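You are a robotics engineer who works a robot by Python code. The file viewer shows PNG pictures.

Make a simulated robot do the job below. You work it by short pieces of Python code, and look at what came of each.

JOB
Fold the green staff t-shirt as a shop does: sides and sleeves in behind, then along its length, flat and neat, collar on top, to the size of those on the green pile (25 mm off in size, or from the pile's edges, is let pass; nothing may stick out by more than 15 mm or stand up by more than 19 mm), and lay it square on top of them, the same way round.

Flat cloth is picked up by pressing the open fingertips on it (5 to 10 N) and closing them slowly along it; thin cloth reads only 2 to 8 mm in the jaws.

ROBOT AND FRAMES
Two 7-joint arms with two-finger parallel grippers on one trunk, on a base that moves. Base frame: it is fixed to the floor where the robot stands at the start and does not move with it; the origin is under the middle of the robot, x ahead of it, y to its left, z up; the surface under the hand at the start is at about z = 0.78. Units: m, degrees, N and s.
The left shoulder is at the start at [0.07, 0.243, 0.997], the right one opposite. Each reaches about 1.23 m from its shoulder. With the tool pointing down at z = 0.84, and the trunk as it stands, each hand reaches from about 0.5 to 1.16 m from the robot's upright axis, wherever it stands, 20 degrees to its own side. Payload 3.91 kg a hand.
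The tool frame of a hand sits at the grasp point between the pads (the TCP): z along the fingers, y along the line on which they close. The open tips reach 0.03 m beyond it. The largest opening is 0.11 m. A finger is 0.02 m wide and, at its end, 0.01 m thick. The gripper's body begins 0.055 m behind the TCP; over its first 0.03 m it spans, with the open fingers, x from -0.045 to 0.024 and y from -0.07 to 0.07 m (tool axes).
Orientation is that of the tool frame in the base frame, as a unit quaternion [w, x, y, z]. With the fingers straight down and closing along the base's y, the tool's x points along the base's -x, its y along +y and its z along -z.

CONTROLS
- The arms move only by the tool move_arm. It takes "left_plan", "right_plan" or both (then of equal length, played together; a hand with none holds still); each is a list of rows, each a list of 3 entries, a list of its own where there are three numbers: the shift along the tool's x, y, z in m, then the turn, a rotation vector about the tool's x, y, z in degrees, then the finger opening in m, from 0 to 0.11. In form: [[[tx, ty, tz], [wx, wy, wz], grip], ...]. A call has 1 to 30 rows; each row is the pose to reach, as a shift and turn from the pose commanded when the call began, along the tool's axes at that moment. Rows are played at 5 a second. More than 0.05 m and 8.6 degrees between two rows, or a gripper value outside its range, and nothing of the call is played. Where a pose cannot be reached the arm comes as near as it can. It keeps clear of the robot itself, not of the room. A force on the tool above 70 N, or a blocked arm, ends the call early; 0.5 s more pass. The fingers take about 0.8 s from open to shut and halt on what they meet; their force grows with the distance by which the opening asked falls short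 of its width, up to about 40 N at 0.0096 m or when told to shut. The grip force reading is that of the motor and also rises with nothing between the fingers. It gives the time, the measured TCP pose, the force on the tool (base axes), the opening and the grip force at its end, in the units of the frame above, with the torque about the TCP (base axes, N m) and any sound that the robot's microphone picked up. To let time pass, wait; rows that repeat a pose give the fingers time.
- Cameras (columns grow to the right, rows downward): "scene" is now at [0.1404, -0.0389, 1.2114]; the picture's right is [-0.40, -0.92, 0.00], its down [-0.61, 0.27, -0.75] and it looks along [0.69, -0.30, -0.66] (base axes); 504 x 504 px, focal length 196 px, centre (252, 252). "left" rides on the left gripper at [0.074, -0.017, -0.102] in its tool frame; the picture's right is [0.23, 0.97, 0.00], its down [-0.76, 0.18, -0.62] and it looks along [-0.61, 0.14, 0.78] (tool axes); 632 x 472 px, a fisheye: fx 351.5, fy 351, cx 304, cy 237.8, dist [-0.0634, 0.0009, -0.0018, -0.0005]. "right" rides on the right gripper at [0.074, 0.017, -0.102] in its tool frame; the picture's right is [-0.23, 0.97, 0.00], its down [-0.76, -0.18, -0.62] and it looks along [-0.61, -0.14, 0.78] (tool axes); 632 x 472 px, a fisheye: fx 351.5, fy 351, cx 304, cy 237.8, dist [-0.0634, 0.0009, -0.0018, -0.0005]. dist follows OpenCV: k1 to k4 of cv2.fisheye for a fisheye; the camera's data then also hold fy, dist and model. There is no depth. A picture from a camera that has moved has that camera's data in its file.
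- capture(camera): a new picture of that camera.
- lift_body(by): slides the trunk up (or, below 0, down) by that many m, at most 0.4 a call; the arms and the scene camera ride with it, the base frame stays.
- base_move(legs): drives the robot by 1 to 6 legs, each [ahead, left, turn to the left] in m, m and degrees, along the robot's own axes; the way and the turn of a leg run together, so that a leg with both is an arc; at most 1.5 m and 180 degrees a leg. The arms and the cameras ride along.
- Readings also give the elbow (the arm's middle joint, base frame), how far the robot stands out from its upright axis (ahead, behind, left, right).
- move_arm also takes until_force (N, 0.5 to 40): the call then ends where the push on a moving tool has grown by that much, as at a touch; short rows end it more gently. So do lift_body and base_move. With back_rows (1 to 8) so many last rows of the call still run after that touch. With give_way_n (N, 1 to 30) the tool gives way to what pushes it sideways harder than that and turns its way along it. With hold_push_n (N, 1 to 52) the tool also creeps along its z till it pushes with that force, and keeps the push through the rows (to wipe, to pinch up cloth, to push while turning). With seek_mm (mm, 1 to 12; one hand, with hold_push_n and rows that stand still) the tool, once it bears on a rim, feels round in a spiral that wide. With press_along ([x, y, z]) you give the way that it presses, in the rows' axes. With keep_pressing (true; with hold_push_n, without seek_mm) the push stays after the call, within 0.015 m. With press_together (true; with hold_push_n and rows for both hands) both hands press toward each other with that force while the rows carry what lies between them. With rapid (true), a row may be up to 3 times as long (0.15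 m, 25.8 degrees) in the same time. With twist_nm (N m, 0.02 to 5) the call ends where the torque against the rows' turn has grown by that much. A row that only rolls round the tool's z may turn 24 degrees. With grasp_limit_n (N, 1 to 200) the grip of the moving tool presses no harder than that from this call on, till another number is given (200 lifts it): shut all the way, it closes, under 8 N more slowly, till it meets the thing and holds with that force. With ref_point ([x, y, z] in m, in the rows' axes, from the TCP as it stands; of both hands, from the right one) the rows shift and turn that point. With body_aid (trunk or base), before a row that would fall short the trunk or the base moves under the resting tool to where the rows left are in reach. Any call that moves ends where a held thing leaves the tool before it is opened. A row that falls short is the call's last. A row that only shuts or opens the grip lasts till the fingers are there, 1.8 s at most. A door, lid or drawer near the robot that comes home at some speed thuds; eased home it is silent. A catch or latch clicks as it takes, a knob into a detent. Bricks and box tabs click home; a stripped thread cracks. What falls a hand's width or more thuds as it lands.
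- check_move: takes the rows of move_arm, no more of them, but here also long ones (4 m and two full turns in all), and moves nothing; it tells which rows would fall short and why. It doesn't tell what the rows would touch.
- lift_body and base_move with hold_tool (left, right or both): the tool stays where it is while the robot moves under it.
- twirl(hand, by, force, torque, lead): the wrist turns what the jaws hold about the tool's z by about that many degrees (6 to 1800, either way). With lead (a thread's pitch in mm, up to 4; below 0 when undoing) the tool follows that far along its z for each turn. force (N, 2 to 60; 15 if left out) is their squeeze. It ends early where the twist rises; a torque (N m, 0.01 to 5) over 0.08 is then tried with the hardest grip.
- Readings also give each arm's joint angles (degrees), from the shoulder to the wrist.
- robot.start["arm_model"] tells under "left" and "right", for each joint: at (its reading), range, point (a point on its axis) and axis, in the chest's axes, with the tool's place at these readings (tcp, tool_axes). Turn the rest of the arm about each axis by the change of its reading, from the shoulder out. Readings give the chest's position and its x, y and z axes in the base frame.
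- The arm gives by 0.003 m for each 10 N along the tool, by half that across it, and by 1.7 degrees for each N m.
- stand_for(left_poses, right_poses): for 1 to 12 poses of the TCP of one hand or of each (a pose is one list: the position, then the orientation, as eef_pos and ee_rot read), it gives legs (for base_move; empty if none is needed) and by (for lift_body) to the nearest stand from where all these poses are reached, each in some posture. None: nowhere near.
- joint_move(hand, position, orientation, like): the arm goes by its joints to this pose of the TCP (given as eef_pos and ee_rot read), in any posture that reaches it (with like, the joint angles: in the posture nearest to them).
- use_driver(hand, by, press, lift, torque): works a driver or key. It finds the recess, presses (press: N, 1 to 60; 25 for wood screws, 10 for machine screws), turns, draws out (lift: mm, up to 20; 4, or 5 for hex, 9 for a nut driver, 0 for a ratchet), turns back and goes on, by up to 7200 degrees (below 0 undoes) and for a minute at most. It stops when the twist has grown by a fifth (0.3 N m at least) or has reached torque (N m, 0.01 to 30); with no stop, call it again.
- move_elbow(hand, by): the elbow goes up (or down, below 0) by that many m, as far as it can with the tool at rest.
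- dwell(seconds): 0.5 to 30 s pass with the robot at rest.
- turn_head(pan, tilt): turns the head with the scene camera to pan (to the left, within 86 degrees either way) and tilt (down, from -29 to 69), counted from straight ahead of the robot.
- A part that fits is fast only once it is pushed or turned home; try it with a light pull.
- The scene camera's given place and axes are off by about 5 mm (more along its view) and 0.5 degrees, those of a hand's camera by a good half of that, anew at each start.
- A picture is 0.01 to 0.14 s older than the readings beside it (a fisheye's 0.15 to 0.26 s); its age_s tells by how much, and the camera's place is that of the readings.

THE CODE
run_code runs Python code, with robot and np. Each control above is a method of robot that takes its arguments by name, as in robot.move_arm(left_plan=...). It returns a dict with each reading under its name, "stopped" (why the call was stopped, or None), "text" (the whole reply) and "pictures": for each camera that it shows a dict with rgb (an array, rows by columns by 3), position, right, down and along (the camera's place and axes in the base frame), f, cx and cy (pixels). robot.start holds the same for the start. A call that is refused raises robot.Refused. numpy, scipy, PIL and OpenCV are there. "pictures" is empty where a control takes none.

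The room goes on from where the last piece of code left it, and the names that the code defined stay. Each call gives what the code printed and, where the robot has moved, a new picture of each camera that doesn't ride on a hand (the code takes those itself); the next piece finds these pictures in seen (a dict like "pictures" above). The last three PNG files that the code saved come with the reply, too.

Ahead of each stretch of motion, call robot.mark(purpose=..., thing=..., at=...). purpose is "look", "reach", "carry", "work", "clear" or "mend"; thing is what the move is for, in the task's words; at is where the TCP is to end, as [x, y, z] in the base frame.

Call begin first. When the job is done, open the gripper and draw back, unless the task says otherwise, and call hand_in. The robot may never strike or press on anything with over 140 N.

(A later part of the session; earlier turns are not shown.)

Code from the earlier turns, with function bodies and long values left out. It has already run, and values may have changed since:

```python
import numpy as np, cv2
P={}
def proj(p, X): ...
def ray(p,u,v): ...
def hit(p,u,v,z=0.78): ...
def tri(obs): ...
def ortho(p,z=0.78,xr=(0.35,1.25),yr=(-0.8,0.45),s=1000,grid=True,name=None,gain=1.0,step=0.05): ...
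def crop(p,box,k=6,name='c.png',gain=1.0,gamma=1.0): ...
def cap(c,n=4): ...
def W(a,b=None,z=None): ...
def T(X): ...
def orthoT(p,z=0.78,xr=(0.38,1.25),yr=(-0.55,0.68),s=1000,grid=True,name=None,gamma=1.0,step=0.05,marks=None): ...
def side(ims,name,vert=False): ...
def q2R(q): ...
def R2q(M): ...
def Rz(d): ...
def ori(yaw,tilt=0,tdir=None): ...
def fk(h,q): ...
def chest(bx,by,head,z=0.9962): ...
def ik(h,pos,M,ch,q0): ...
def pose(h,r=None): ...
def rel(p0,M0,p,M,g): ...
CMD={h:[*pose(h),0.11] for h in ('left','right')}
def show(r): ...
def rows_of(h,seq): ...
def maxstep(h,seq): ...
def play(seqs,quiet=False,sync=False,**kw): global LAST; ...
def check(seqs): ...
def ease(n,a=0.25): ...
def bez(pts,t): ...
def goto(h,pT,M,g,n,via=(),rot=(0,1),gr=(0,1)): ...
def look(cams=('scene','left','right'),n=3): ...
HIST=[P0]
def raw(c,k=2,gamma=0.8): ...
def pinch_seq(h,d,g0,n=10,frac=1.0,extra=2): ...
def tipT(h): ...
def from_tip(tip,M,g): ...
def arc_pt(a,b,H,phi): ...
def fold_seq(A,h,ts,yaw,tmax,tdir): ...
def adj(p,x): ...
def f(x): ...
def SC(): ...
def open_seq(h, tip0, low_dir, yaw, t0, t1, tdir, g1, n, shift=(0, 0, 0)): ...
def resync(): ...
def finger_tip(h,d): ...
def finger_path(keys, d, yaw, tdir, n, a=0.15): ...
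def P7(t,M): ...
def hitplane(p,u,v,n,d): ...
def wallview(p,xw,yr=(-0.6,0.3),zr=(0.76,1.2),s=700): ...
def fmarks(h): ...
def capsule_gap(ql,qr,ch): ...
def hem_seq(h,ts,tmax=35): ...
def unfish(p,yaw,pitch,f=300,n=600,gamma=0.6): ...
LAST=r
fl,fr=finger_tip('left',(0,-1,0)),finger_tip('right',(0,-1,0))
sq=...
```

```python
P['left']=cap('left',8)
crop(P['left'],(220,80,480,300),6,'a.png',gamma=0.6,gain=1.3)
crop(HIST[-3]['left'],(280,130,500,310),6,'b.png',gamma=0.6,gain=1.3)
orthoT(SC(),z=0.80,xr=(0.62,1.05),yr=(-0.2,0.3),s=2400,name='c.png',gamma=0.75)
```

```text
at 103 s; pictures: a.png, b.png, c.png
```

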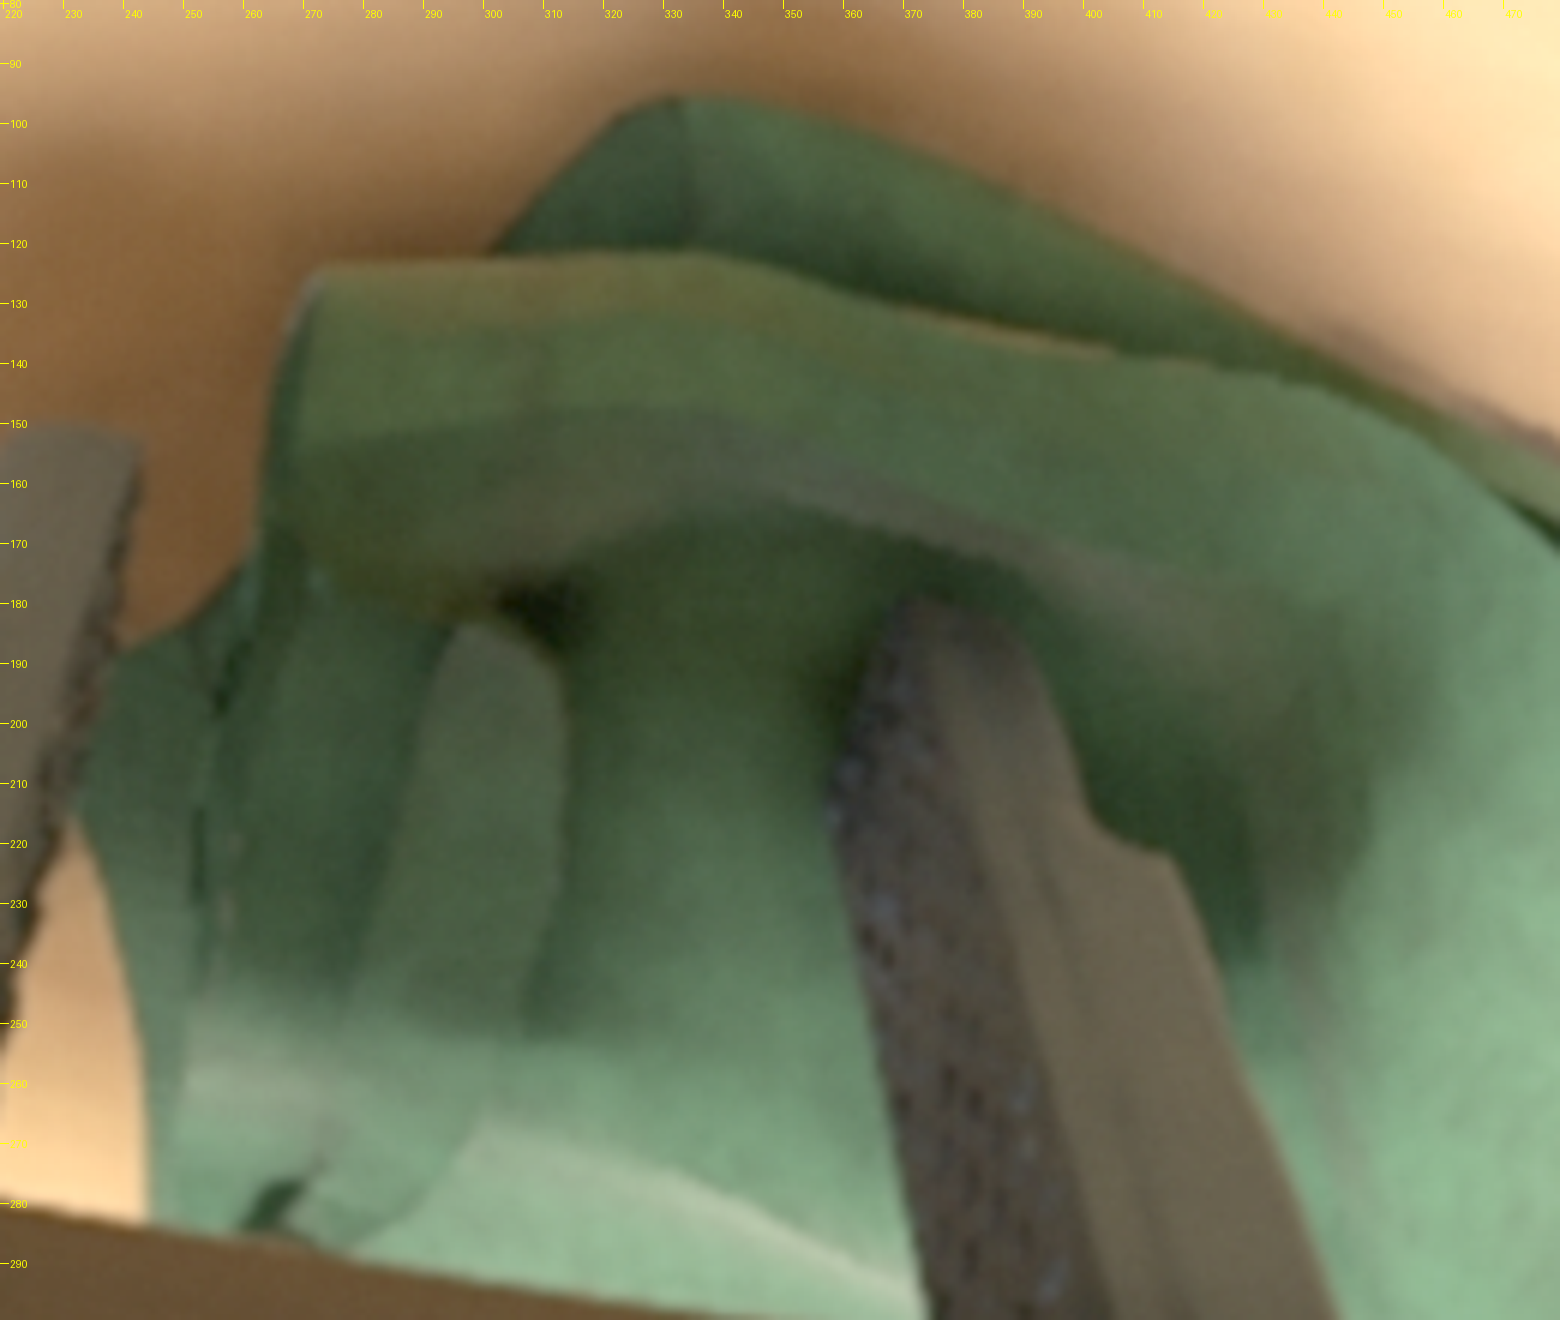

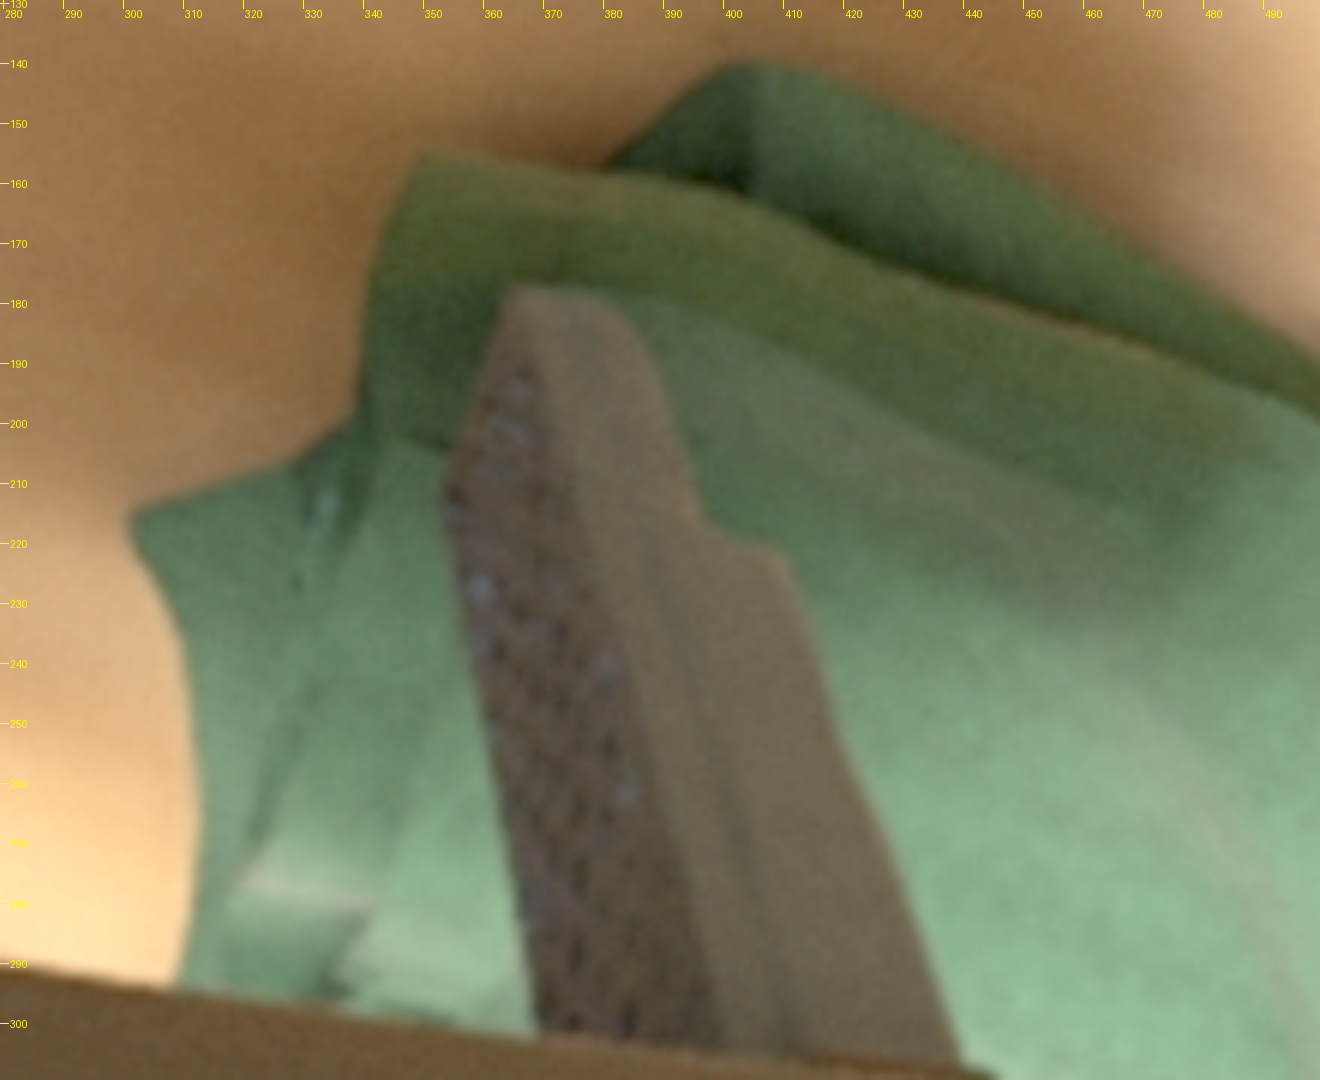

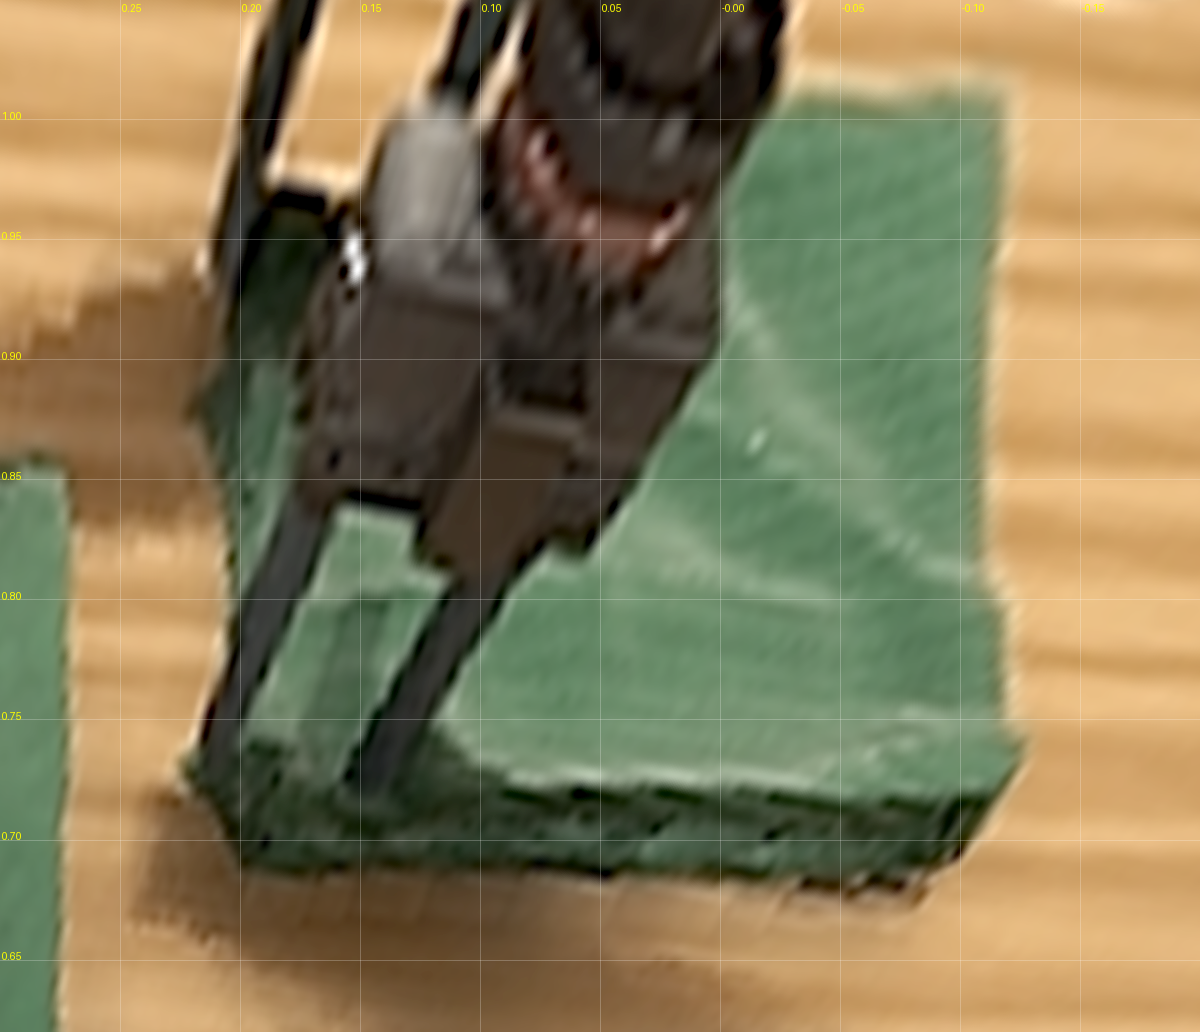

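```python
fl,fr=finger_tip('left',(0,-1,0)),finger_tip('right',(0,-1,0)); print(fl,fr)
sq={'left':finger_path([(0,*fl,-8,.056),(0.15,0.927,0.148,0.805,-12,.056),(0.28,0.915,0.153,0.7975,-16,.056),(0.55,0.912,0.198,0.7955,-16,.056),(0.72,0.92,0.192,0.822,-10,.06),(1,0.934,0.135,0.822,0,.062)],(0,-1,0),-180,-90,19),
    'right':finger_path([(0,*fr,-8,.056),(0.4,0.733,0.148,0.815,-4,.06),(1,0.733,0.130,0.822,0,.062)],(0,-1,0),-180,-90,19)}
check(sq)
robot.mark(purpose='work',thing='green staff t-shirt: brush the hem flat',at=sq['left'][-1][0].tolist())
r=play(sq)
look()
side([raw('left',1.2,0.6),raw('right',1.2,0.6)],'a.png')
side([orthoT(P['left'],z=0.79,xr=(0.80,1.02),yr=(0.06,0.30),s=3200,gamma=0.6,step=0.02,marks=fmarks('left')),orthoT(P['right'],z=0.79,xr=(0.63,0.85),yr=(0.06,0.30),s=3200,gamma=0.6,step=0.02,marks=fmarks('right'))],'b.png')
crop(P['scene'],(230,180,380,270),9,'c1.png',gamma=0.7)
```

```text
[0.936 0.148 0.793] [0.733 0.152 0.793]
left max step [0.014 2.673] 19
right max step [0.004 0.63 ] 19
every row is in reach
t 107.6 stopped None
left T [0.9337 0.1656 0.8513] tip [0.9338 0.1657 0.8213] dcmd [-0.3 -0.4 -0.7] ang 0.26 F [ 0.   0.  -0.1] M [-0.02  0.03  0.  ] w 0.0625 gf 0.2 q [96.5, -0.6, -94.1, 65.1, 97.0, -88.6, -115.0]
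right T [0.7323 0.1614 0.8516] tip [0.7323 0.1615 0.8216] dcmd [-0.7  0.4 -0.4] ang 0.23 F [-0.3  0.2 -0.1] M [-0.03 -0.01  0.  ] w 0.0603 gf 0.0 q [115.4, 54.2, -114.3, 120.7, -79.5, 79.8, 62.9]
at 108 s; pictures: scene, a.png, b.png, c1.png
```

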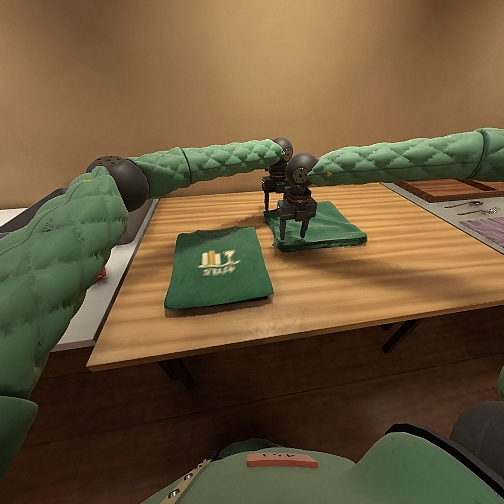

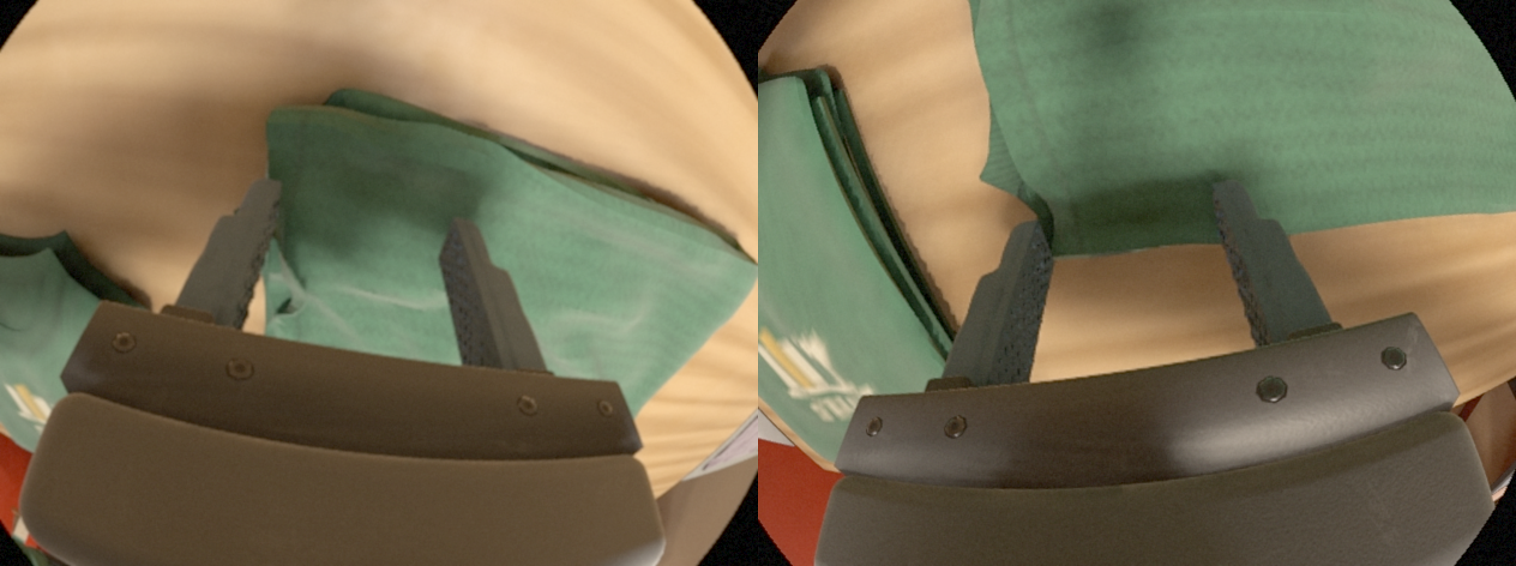

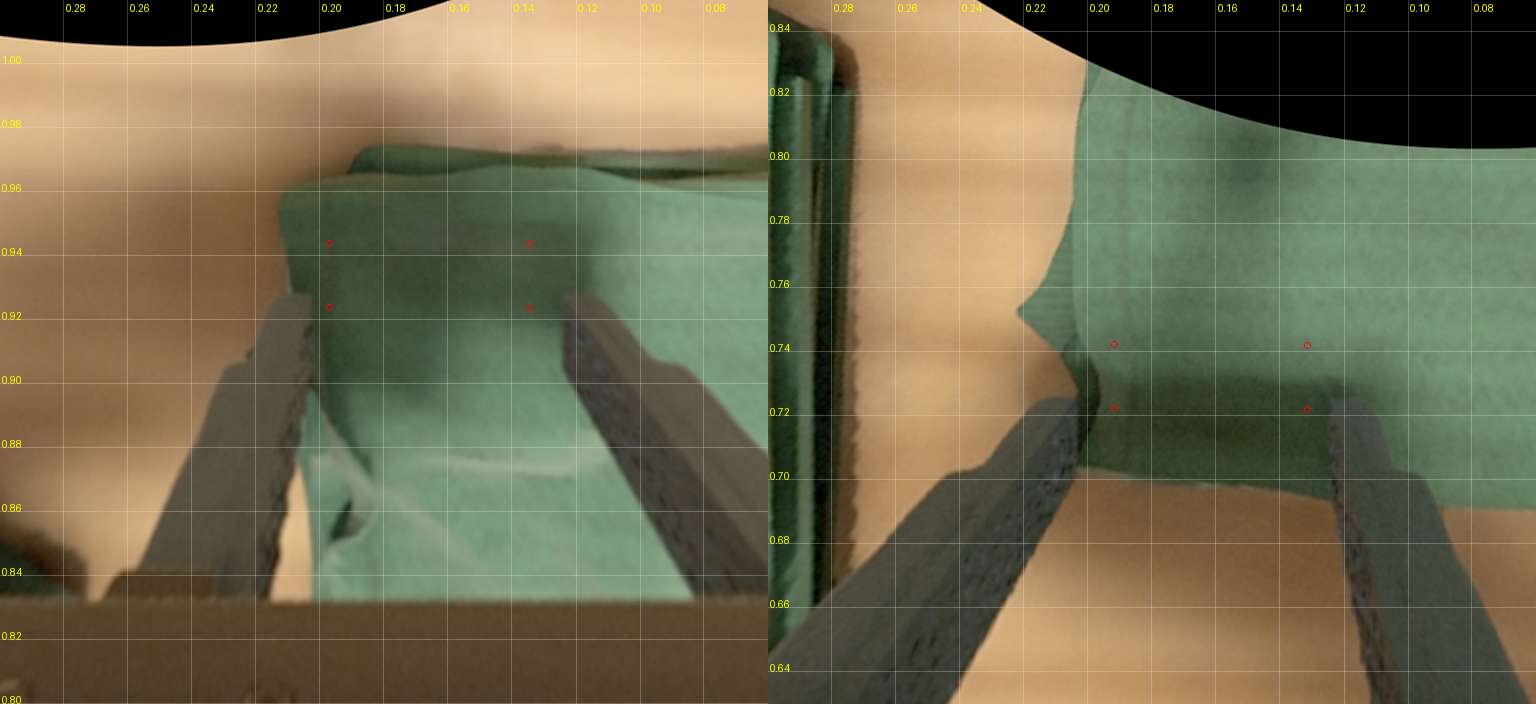

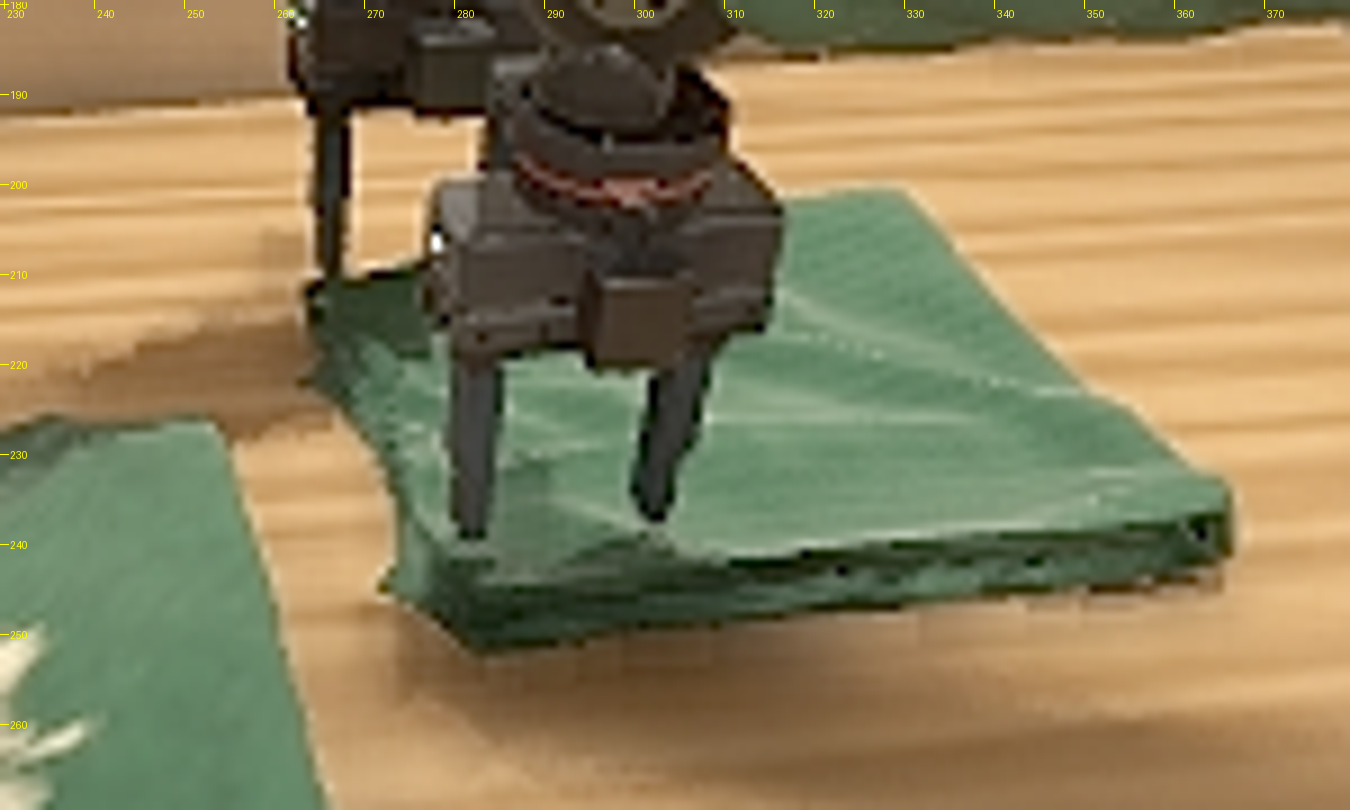

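```python
orthoT(SC(),z=0.785,xr=(0.68,1.02),yr=(0.1,0.3),s=3000,name='c.png',gamma=0.6,step=0.02)
side([orthoT(HIST[-2]['left'],z=0.784,xr=(0.82,1.0),yr=(0.12,0.26),s=4000,gamma=0.5,step=0.02),orthoT(P['left'],z=0.784,xr=(0.82,1.0),yr=(0.12,0.26),s=4000,gamma=0.5,step=0.02)],'b.png')
crop(P['left'],(170,80,400,300),5,'a.png',gamma=0.6,gain=1.2)
```

```text
at 108 s; pictures: c.png, b.png, a.png
```

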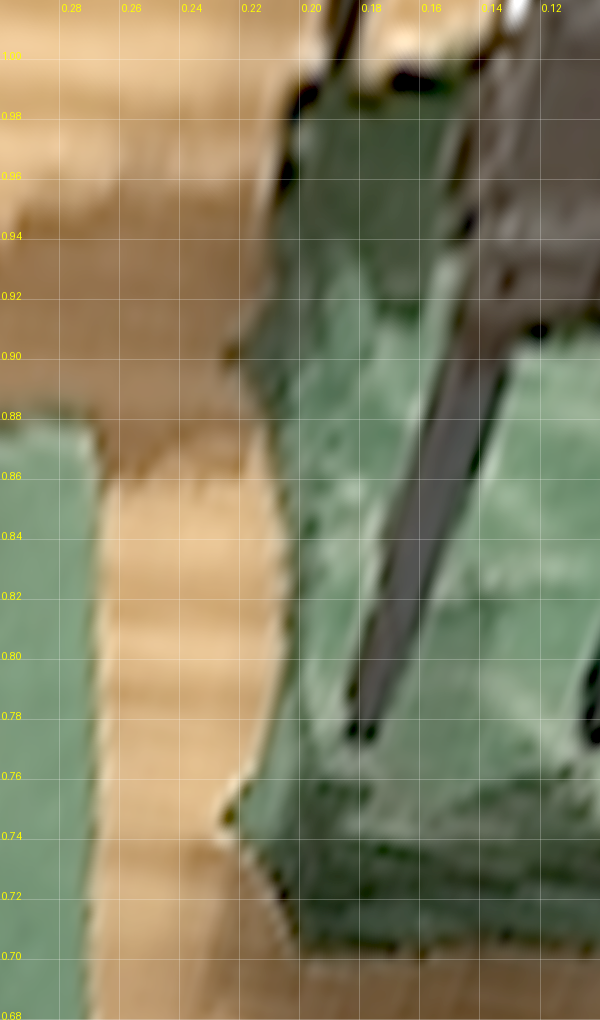

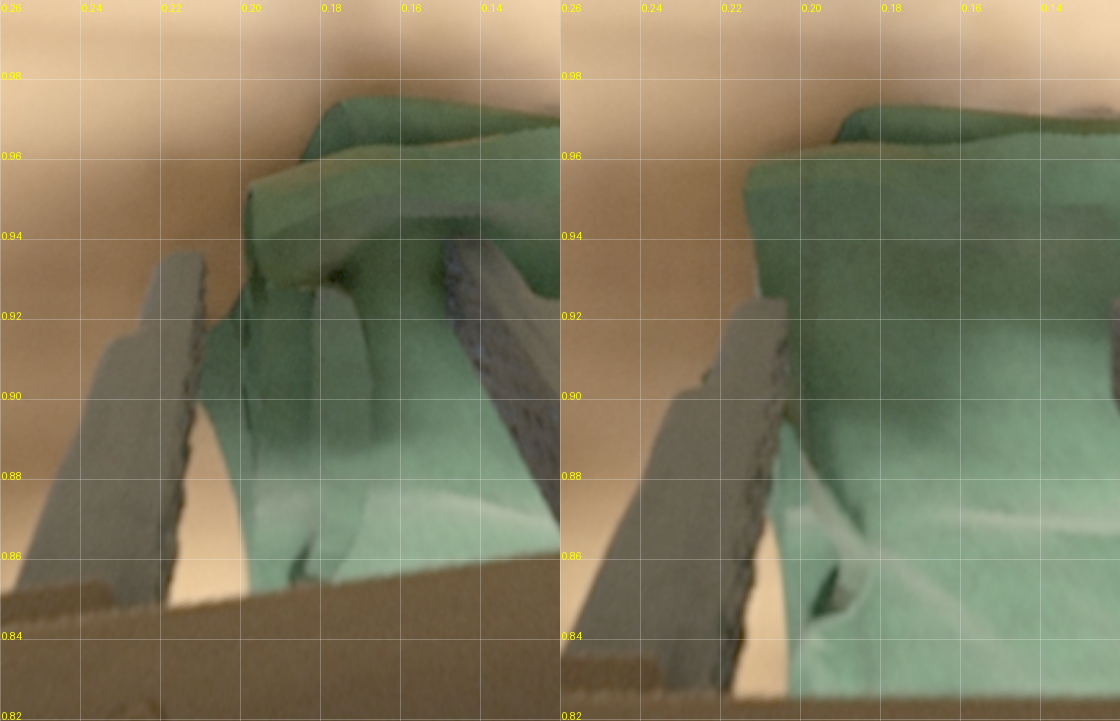

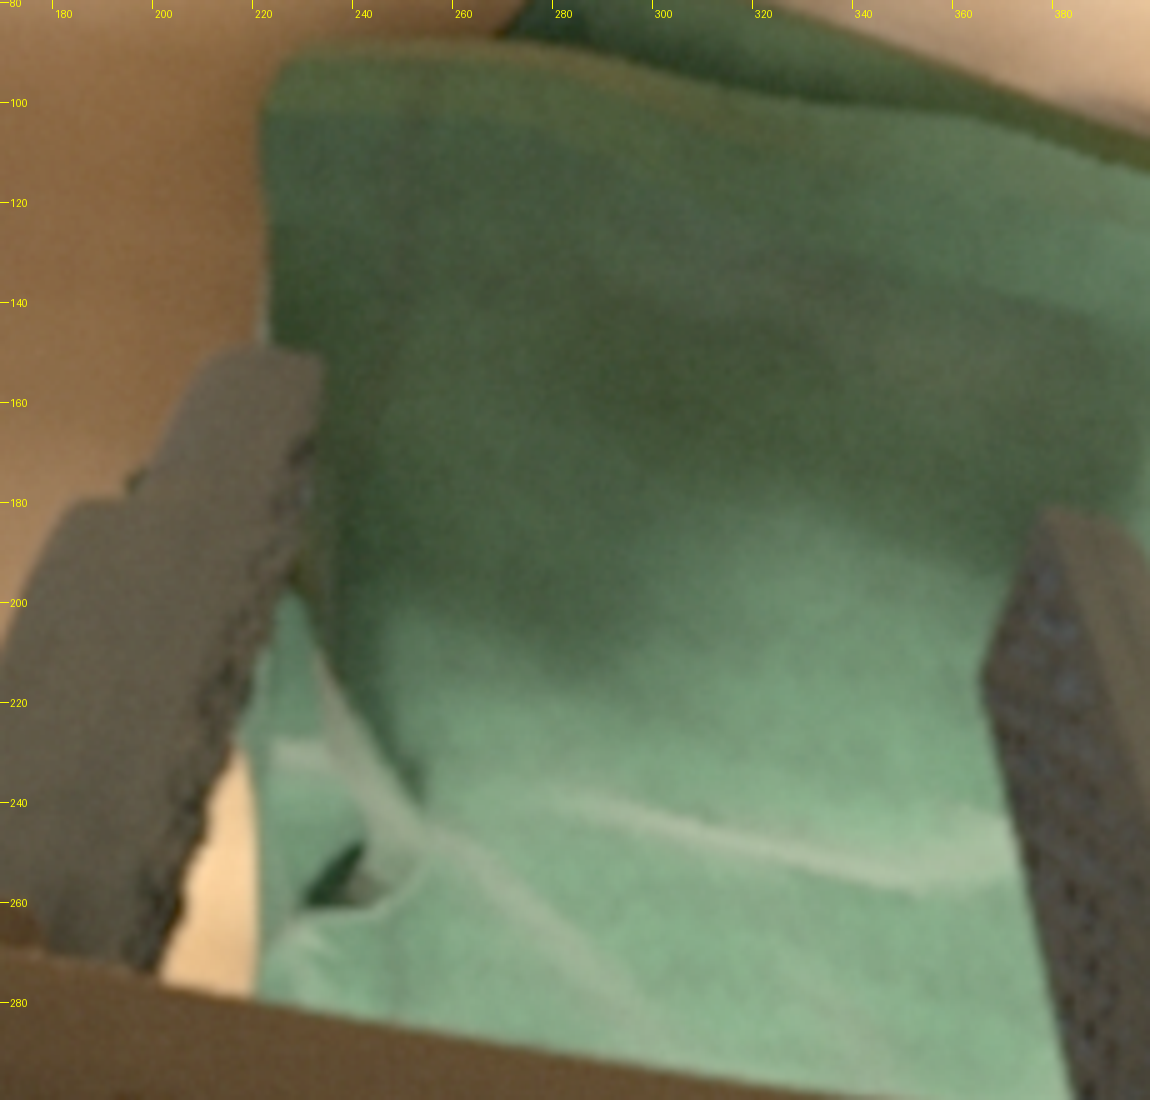

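```python
resync()
fo=finger_tip('left',(0,1,0))
sq={'left':finger_path([(0,*fo,0,.0625),(0.6,0.907,0.209,0.808,8,.042),(1,0.906,0.2085,0.7865,9,.042)],(0,1,0),-180,-90,8)}
check(sq)
robot.mark(purpose='work',thing='green staff t-shirt: pin the collar tip and ease the hem back',at=sq['left'][-1][0].tolist())
r=play(sq,quiet=True)
r=play({'left':[tuple(CMD['left'])]*4},hold_push_n=5,sync=True)
print(finger_tip('left',(0,1,0)),finger_tip('left',(0,-1,0)))
look()
raw('left',2,0.6).save('a.png')
side([orthoT(P['left'],z=0.786,xr=(0.80,1.02),yr=(0.06,0.30),s=3200,gamma=0.6,step=0.02,marks=fmarks('left'))],'b.png')
```

```text
left max step [0.012 2.404] 8
every row is in reach
t 110.9 stopped None
left T [0.9059 0.1917 0.8167] tip [0.9057 0.187  0.7871] dcmd [0. 0. 0.] ang 0.0 F [0.4 0.4 5.6] M [0.16 0.1  0.  ] w 0.0425 gf 0.0 q [92.7, 6.8, -92.1, 75.9, 96.2, -80.4, -111.6]
right T [0.7323 0.161  0.8519] tip [0.7322 0.1611 0.8219] dcmd [-0.  -0.4  0.3] ang 0.11 F [-0.2  0.3  0.2] M [-0.04  0.   -0.02] w 0.0603 gf 0.0 q [116.0, 54.1, -115.2, 120.6, -79.3, 79.2, 62.7]
[0.90574099 0.20774376 0.78380492] [0.90570361 0.16625272 0.7903235 ]
at 111 s; pictures: scene, a.png, b.png
```

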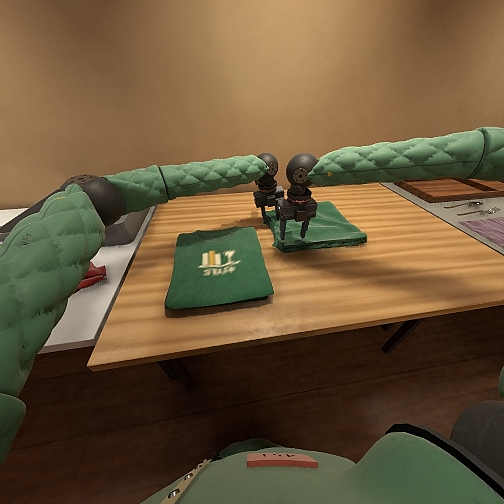

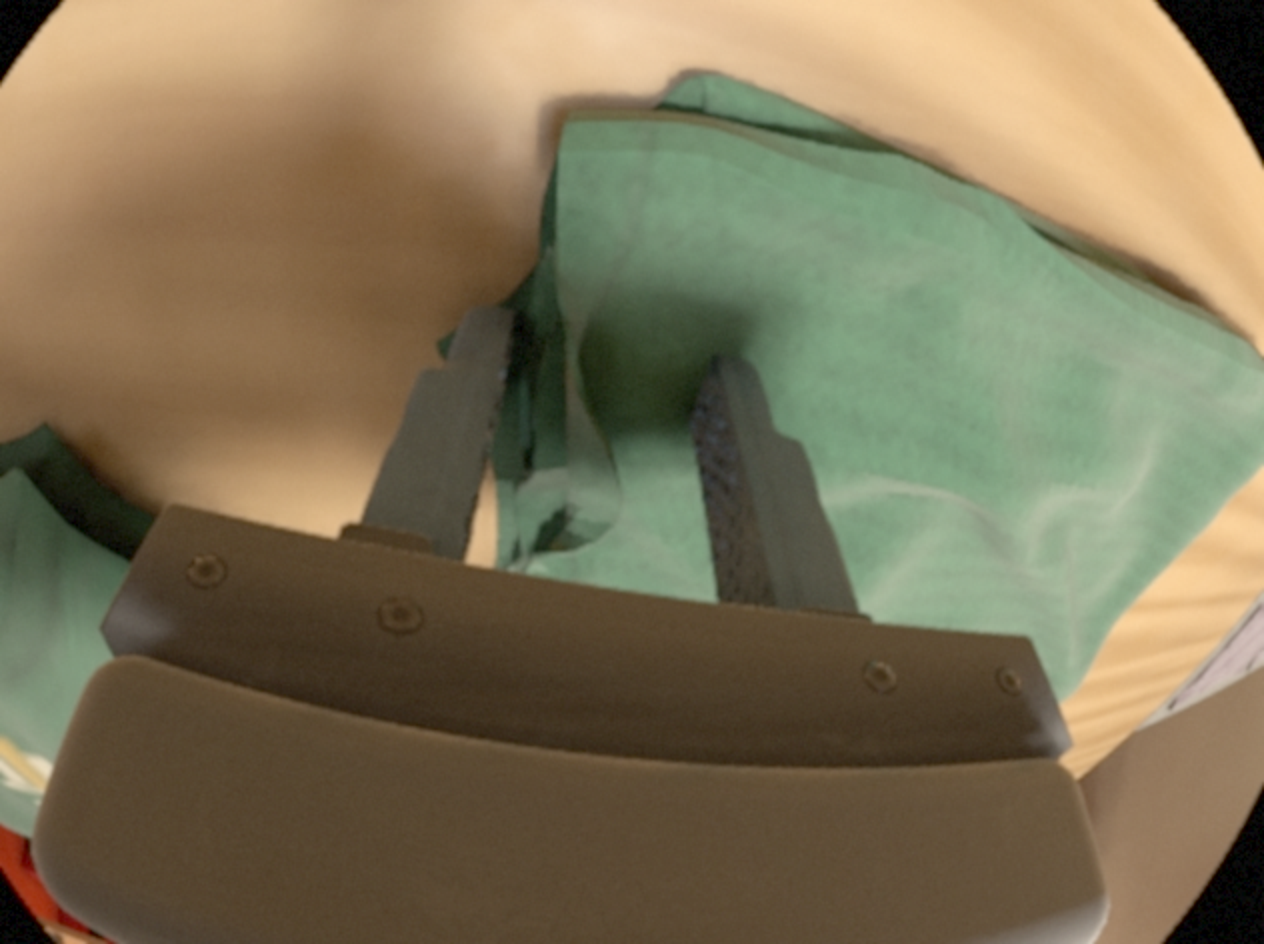

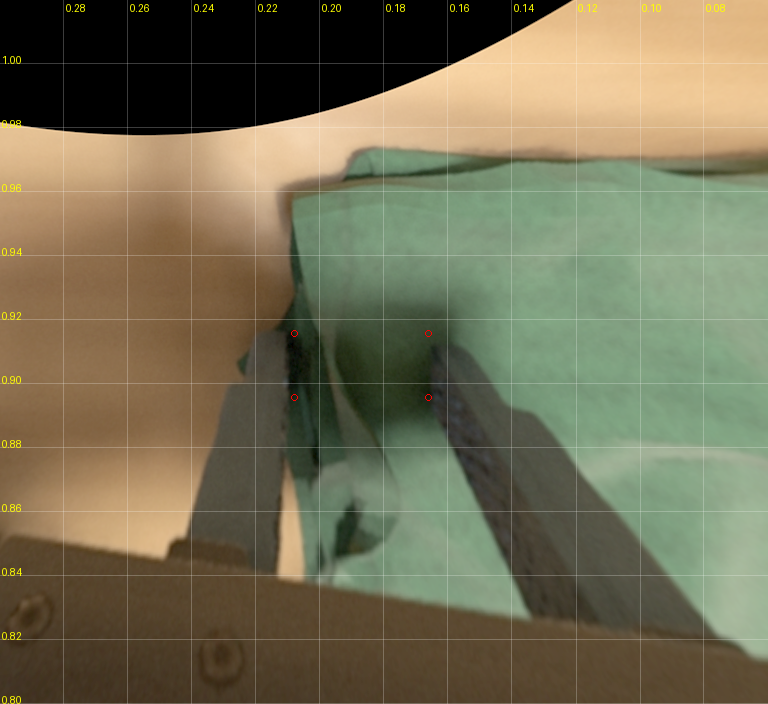

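```python
fo=finger_tip('left',(0,1,0))
def at_finger(tip,d,yaw,tl,tdir,g):
    M=ori(yaw,tl,tdir); y=T(M[:,1]); y=y*np.sign(y@np.array(d,float)); return from_tip(np.array(tip)-y*g/2,M,g)
sq={'left':[at_finger(fo,(0,1,0),-180,np.degrees(np.arcsin(0.0058/g)),-90,g) for g in [0.042,0.0457,0.0493,0.053,0.0567,0.0603,0.064,0.064]]}
r=play(sq,hold_push_n=5,sync=True)
print(finger_tip('left',(0,1,0)),finger_tip('left',(0,-1,0)))
look()
side([raw('left',1.2,0.6),raw('right',1.2,0.6)],'a.png')
side([orthoT(P['left'],z=0.788,xr=(0.80,1.02),yr=(0.06,0.30),s=3200,gamma=0.6,step=0.02,marks=fmarks('left')),orthoT(P['right'],z=0.79,xr=(0.63,0.85),yr=(0.06,0.30),s=3200,gamma=0.6,step=0.02,marks=fmarks('right'))],'b.png')
crop(P['scene'],(230,180,380,270),9,'c1.png',gamma=0.7)
```

```text
t 112.7 stopped None
left T [0.9054 0.1792 0.816 ] tip [0.9056 0.1766 0.7861] dcmd [0. 0. 0.] ang 0.0 F [-0.1  1.5  3.5] M [0.04 0.03 0.01] w 0.064 gf 0.1 q [93.6, 4.3, -93.3, 73.9, 95.3, -82.9, -110.9]
right T [0.7326 0.1608 0.8517] tip [0.7325 0.1608 0.8217] dcmd [ 0.3 -0.7  0.1] ang 0.11 F [-0.2  0.3  0.1] M [-0.04 -0.01 -0.01] w 0.0603 gf 0.1 q [116.0, 54.0, -115.2, 120.6, -79.3, 79.3, 62.7]
[0.90553351 0.20847894 0.78329955] [0.90558711 0.14472746 0.78893383]
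at 113 s; pictures: scene, a.png, b.png, c1.png
```

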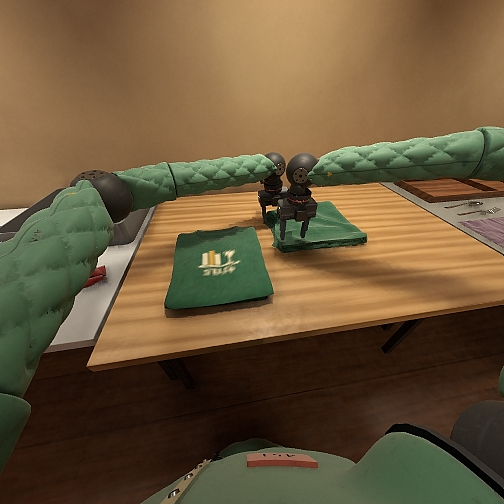

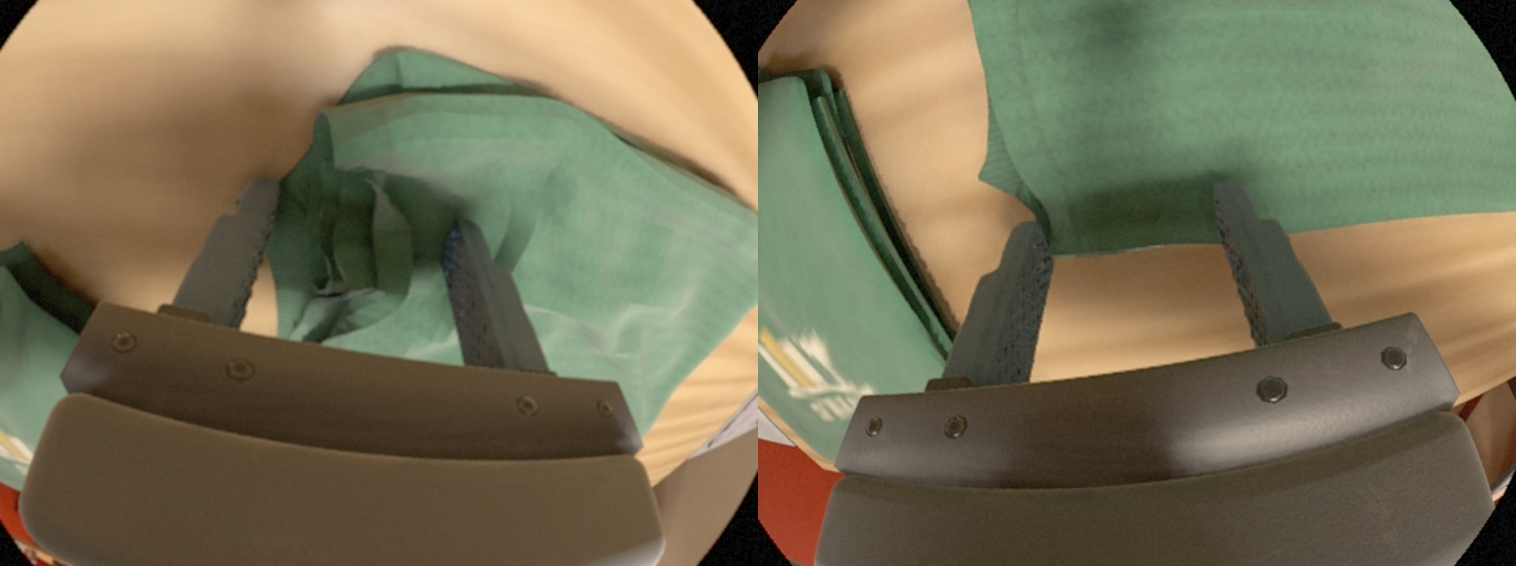

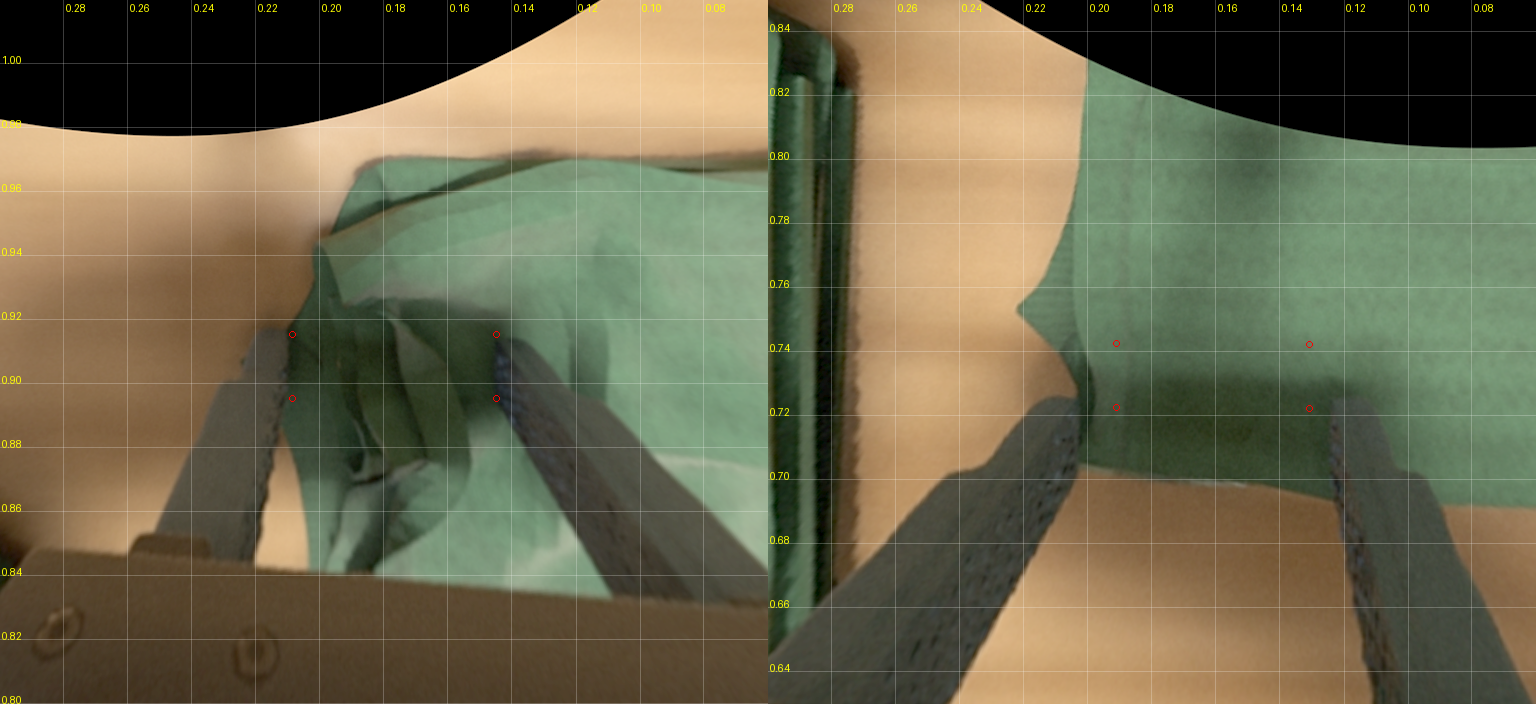

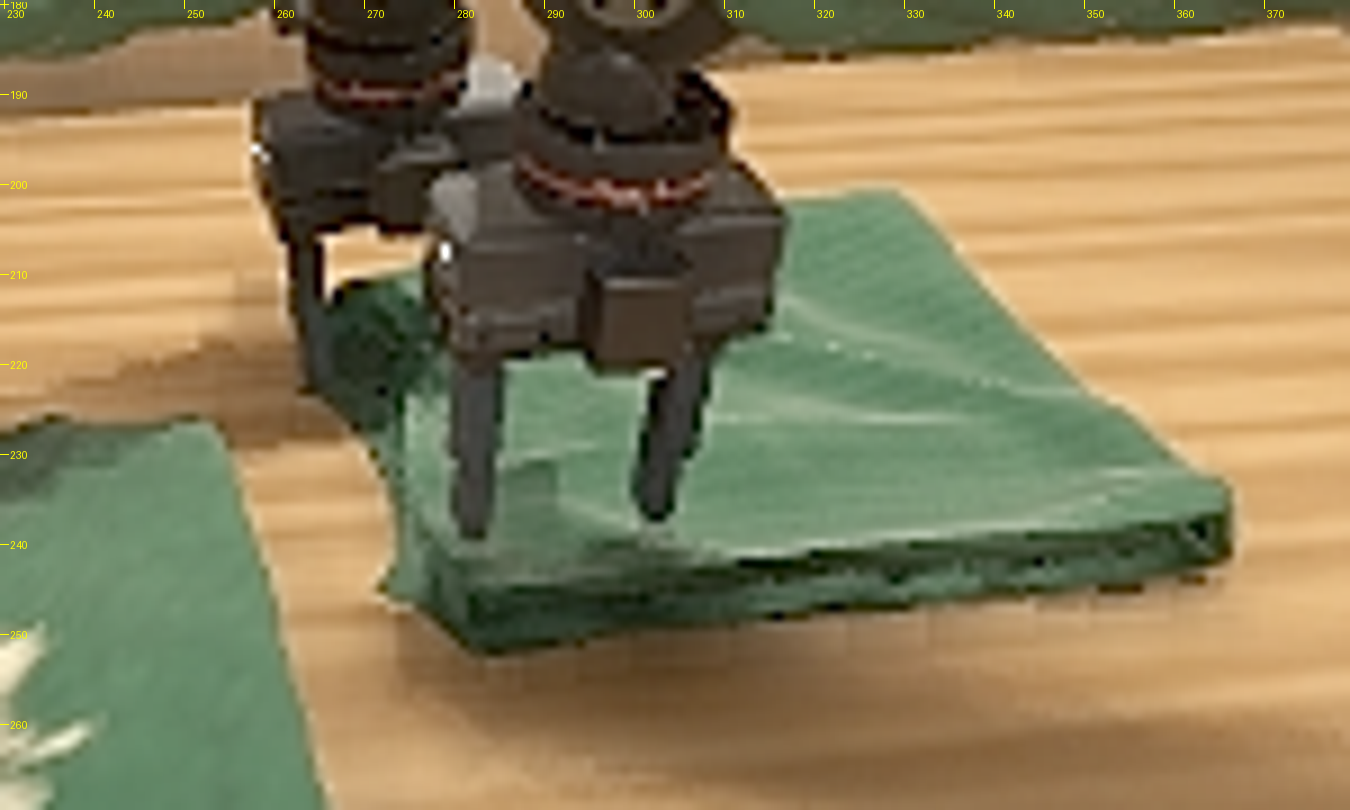

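```python
robot.mark(purpose='work',thing='green staff t-shirt: pinch all layers at the collar end',at=W(0.732,0.14,0.82).tolist())
CMD['right']=[*pose('right',LAST),0.06]
p,M,g=at_finger((0.732,0.189,0.7935),(0,1,0),-180,1.5,-90,0.058)
r=play({'right':goto('right',T(p),M,g,4)},quiet=True)
CMD['left']=[*pose('left',LAST),0.064]
fi_l=finger_tip('left',(0,-1,0)); fi_r=finger_tip('right',(0,-1,0)); print(fi_l,fi_r)
def closing(fi,g0,lean,n=9,gmin=0.014):
    out=[]
    for i in range(n+1):
        g=g0*(1-i/n); gg=max(g,gmin); p,M,_=at_finger(fi,(0,-1,0),-180,lean(gg),-90,gg); out.append((p,M,g))
    return out
cl=closing(fi_l,0.064,lambda g:min(11,np.degrees(np.arcsin(0.0052/g))))
cr=closing(fi_r,0.058,lambda g:1.5+2.5*(0.058-g)/0.044)
sq={'left':[cl[0]]*4+cl[1:]+[cl[-1]]*2,'right':[cr[0]]*4+cr[1:]+[cr[-1]]*2}
r=play(sq,hold_push_n=8,sync=True)
look()
raw('left',2,0.6).save('l.png'); raw('right',2,0.6).save('r.png')
side([orthoT(P['left'],z=0.788,xr=(0.80,1.02),yr=(0.06,0.30),s=3200,gamma=0.6,step=0.02),orthoT(P['right'],z=0.788,xr=(0.63,0.85),yr=(0.06,0.30),s=3200,gamma=0.6,step=0.02)],'b.png')
```

```text
[0.90564389 0.14473348 0.78902651] [0.732      0.13101988 0.79501826]
t 117.7 stopped None
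left T [0.9054 0.157  0.8161] tip [0.9054 0.151  0.7867] dcmd [0. 0. 0.] ang 0.0 F [-0.2  1.9  7.8] M [-0.02 -0.03  0.  ] w 0.0081 gf 26.8 q [91.4, 4.1, -90.6, 73.4, 95.3, -79.0, -111.2]
right T [0.7323 0.141  0.8188] tip [0.7325 0.139  0.7889] dcmd [0. 0. 0.] ang 0.0 F [-0.4  1.4  6.7] M [-0.02 -0.01  0.  ] w 0.0085 gf 35.7 q [114.1, 54.5, -117.0, 120.9, -84.3, 80.5, 62.9]
at 118 s; pictures: scene, l.png, r.png, b.png
```

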